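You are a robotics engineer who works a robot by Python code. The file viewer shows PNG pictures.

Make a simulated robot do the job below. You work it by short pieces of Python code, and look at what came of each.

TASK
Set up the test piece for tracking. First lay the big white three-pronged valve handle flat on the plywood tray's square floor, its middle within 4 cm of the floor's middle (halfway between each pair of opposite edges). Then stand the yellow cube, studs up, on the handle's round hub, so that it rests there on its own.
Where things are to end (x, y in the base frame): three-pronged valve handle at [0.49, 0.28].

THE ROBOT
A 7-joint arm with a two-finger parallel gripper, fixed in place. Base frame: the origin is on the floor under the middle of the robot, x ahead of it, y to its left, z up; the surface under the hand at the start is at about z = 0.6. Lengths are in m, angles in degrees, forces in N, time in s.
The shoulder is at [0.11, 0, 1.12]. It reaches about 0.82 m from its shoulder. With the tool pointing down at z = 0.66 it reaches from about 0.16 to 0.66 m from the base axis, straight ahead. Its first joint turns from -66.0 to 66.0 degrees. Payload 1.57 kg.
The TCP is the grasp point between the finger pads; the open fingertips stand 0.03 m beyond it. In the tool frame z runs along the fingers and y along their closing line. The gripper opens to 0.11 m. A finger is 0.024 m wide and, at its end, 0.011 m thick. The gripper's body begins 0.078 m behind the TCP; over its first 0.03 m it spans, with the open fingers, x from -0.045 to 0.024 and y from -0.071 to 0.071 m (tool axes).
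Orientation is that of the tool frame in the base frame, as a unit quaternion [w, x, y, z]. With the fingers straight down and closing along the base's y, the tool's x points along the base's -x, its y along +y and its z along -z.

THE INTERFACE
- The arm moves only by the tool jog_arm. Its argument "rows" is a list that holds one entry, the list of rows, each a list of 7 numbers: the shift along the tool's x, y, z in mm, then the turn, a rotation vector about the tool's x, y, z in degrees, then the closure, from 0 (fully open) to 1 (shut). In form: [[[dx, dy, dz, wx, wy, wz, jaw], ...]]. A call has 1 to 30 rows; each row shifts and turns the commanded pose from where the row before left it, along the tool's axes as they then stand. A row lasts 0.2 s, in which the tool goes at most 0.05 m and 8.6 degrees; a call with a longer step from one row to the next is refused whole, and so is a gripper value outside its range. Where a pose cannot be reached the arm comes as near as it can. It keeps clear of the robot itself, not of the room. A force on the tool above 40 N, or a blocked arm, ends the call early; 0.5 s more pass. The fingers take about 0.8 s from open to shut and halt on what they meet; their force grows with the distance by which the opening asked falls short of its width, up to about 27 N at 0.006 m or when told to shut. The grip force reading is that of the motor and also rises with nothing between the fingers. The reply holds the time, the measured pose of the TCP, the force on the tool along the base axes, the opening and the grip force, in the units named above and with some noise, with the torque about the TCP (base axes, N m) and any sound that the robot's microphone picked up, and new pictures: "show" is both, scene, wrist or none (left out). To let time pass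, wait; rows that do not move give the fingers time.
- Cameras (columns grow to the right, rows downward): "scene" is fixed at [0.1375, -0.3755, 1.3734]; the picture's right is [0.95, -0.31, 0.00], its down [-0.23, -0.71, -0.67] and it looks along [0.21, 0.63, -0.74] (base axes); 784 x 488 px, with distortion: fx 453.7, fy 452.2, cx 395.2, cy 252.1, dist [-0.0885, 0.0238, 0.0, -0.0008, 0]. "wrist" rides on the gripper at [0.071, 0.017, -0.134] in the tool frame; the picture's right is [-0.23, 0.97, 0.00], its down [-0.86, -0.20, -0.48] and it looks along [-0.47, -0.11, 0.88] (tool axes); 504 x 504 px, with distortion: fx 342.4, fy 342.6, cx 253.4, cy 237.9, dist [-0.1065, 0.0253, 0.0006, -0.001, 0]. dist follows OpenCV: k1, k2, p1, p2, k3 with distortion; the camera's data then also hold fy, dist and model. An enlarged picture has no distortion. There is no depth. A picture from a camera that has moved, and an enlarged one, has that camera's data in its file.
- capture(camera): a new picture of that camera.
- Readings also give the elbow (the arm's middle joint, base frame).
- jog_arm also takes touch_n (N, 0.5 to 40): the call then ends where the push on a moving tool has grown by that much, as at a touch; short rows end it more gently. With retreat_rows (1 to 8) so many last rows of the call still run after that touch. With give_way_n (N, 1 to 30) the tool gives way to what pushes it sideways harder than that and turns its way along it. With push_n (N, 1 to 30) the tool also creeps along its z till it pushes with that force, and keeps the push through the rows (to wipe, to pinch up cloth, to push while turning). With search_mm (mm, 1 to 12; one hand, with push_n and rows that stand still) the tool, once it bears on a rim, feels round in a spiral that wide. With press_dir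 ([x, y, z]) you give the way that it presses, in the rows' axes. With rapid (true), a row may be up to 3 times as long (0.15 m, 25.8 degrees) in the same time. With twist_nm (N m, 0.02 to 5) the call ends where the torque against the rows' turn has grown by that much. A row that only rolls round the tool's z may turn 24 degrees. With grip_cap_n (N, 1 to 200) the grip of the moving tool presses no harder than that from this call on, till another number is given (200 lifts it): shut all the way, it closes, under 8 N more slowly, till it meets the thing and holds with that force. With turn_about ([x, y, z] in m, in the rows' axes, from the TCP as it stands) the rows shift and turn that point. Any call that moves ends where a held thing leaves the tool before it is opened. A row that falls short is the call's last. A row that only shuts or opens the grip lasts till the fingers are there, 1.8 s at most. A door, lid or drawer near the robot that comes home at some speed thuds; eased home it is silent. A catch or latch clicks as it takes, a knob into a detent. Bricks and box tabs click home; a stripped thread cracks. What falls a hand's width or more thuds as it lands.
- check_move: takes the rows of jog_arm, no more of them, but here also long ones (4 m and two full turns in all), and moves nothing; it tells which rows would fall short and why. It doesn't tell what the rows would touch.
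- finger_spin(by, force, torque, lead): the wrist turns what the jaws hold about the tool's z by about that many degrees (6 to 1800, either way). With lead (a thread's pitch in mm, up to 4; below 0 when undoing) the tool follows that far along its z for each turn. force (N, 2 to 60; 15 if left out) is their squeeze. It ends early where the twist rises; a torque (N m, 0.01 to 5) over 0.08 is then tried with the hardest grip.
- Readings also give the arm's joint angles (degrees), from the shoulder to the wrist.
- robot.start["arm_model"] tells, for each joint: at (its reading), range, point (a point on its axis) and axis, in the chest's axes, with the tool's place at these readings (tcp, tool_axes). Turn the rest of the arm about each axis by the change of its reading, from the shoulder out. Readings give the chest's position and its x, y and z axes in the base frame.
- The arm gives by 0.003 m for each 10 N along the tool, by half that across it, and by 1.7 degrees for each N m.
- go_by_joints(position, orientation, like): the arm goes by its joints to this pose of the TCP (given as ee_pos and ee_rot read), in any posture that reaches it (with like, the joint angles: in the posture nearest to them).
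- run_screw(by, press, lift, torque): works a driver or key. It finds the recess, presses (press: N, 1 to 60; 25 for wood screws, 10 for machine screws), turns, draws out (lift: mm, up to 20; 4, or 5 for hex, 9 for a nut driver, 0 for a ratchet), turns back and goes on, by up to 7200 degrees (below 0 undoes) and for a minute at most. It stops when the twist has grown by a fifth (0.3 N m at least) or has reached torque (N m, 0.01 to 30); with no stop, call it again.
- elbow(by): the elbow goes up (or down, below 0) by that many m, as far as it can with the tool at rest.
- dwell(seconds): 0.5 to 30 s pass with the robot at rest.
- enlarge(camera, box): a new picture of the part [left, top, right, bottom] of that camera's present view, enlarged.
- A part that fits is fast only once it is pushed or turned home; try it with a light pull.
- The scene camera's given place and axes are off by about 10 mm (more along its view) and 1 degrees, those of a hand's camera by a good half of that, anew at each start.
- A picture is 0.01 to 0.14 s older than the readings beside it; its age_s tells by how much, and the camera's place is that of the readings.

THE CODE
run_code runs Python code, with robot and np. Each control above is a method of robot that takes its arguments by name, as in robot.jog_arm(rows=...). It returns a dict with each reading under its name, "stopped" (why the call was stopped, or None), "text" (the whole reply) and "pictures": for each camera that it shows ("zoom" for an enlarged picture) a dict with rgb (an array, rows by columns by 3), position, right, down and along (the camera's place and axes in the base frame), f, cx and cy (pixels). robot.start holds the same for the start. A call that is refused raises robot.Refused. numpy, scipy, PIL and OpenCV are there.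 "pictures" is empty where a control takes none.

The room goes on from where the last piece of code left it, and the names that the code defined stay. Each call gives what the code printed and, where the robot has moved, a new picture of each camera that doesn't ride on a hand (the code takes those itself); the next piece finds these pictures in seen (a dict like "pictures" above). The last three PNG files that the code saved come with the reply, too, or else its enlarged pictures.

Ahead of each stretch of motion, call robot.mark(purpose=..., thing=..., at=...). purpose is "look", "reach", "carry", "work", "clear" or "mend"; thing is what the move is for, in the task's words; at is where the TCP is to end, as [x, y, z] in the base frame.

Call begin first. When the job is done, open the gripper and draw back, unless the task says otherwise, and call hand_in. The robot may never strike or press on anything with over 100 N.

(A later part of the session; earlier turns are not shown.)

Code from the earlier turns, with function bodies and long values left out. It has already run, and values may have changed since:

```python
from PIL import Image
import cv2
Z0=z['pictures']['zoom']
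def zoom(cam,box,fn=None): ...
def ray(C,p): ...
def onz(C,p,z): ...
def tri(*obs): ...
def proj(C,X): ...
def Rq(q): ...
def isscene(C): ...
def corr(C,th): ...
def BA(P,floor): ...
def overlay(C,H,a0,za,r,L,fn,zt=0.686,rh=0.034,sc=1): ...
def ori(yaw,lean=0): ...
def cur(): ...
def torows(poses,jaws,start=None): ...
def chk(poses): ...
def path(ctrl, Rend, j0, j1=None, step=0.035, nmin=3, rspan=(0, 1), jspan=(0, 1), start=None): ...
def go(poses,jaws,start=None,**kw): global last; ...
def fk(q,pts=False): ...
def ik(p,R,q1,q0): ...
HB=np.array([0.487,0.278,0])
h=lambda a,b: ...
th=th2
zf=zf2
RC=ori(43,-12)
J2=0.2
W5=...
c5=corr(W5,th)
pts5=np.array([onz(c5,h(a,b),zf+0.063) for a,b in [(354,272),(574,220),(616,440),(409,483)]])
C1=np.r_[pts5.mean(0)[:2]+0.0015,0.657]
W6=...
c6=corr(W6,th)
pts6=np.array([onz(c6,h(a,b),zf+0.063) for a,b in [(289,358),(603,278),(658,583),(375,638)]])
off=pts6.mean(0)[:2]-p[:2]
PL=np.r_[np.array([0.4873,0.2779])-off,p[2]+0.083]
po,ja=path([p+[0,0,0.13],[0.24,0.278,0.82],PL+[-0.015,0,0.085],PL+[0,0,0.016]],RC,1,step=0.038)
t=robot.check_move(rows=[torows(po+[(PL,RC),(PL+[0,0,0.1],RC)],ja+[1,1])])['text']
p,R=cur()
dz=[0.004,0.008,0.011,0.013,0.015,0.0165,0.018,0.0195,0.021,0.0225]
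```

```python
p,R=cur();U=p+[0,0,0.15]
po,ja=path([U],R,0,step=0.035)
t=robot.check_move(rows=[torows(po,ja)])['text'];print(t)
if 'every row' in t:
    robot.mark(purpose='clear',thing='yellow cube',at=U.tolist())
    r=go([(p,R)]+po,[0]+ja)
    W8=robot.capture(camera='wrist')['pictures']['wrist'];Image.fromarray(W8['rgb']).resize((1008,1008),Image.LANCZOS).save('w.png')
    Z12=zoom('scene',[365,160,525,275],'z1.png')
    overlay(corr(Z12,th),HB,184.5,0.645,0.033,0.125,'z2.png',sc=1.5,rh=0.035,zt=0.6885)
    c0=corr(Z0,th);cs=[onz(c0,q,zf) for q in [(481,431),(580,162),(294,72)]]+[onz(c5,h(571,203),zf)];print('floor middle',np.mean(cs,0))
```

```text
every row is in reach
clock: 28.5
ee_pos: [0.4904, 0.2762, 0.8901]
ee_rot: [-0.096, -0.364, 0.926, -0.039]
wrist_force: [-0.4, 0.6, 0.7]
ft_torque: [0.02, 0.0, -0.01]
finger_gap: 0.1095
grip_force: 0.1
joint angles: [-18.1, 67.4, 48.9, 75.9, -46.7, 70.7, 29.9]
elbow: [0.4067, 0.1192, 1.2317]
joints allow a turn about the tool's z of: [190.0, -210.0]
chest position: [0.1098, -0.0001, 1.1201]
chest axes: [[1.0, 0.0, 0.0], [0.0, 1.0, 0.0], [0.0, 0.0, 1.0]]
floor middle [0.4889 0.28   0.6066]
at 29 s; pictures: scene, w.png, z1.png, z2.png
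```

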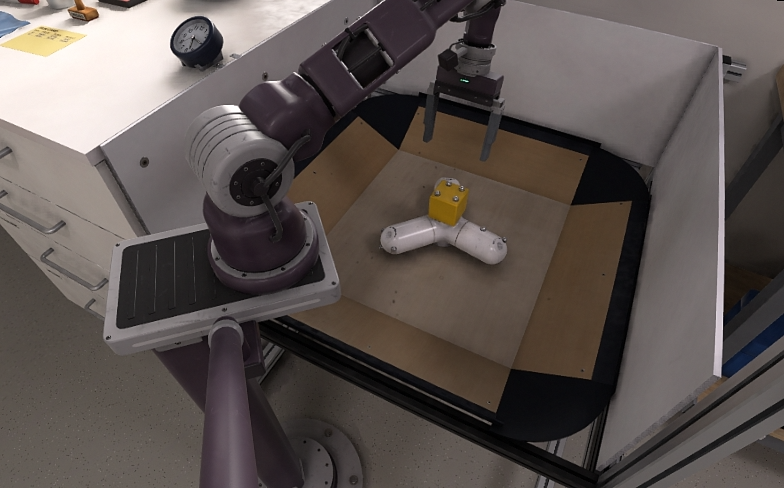

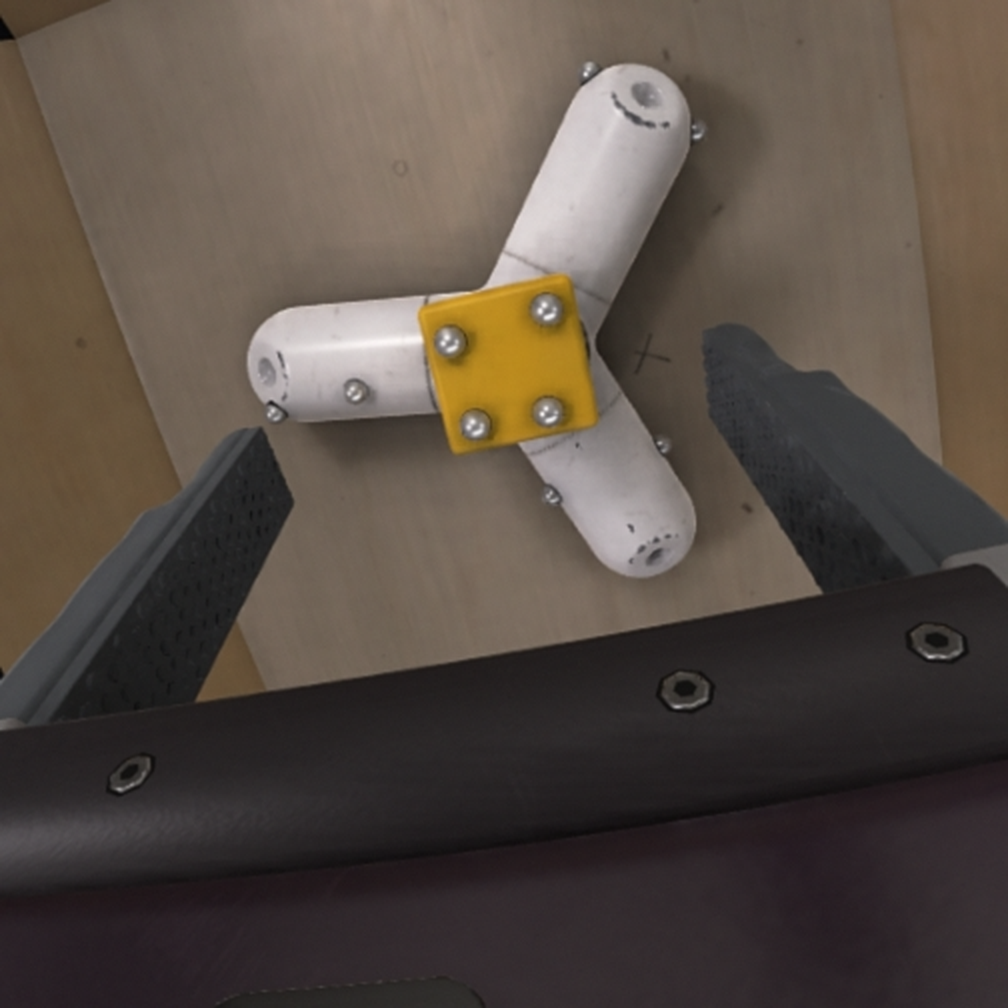

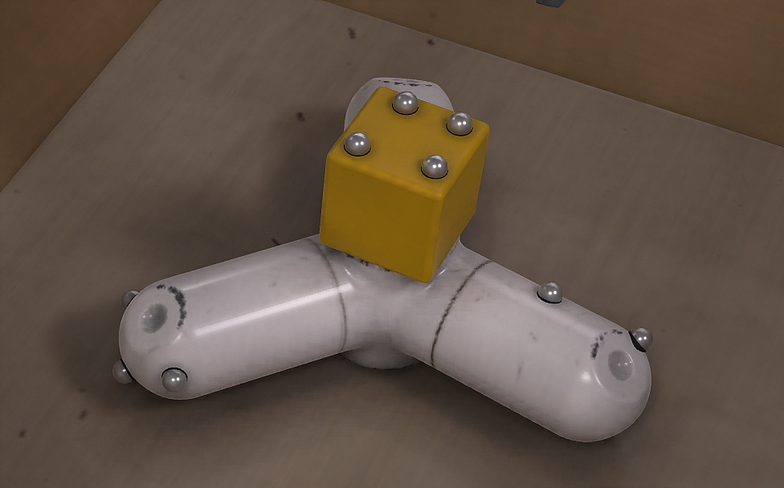

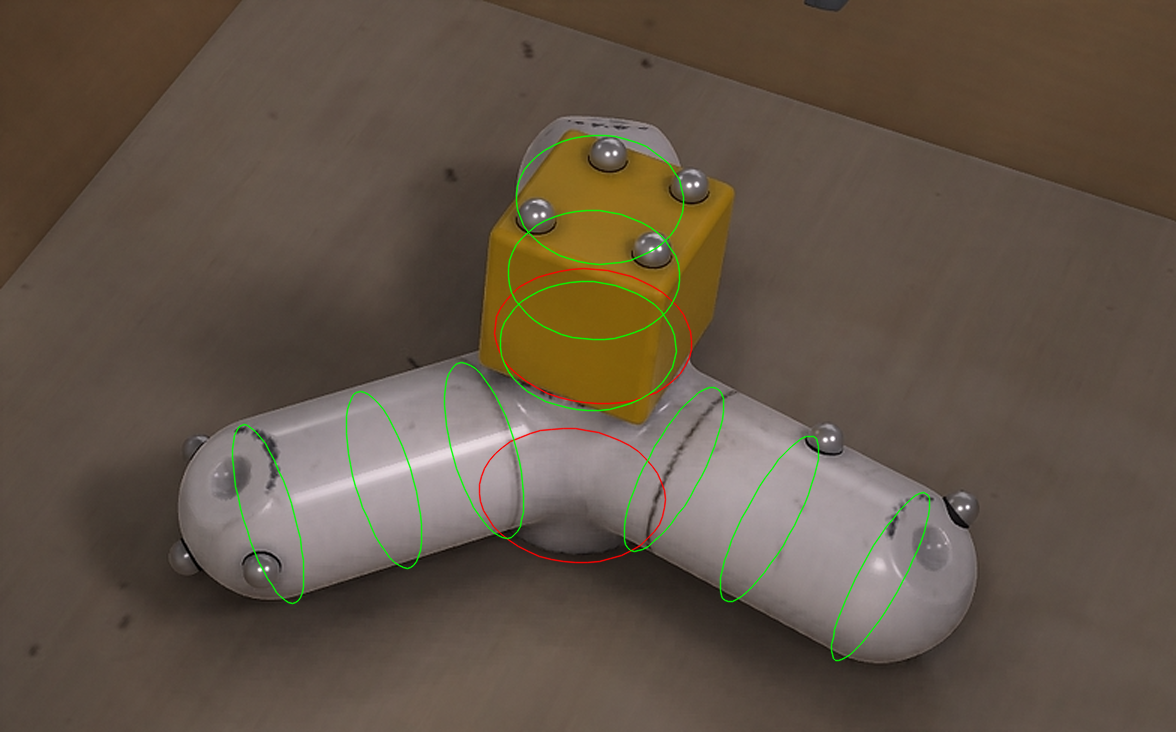

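Request:
hand_in()

```text
Handed in.
```

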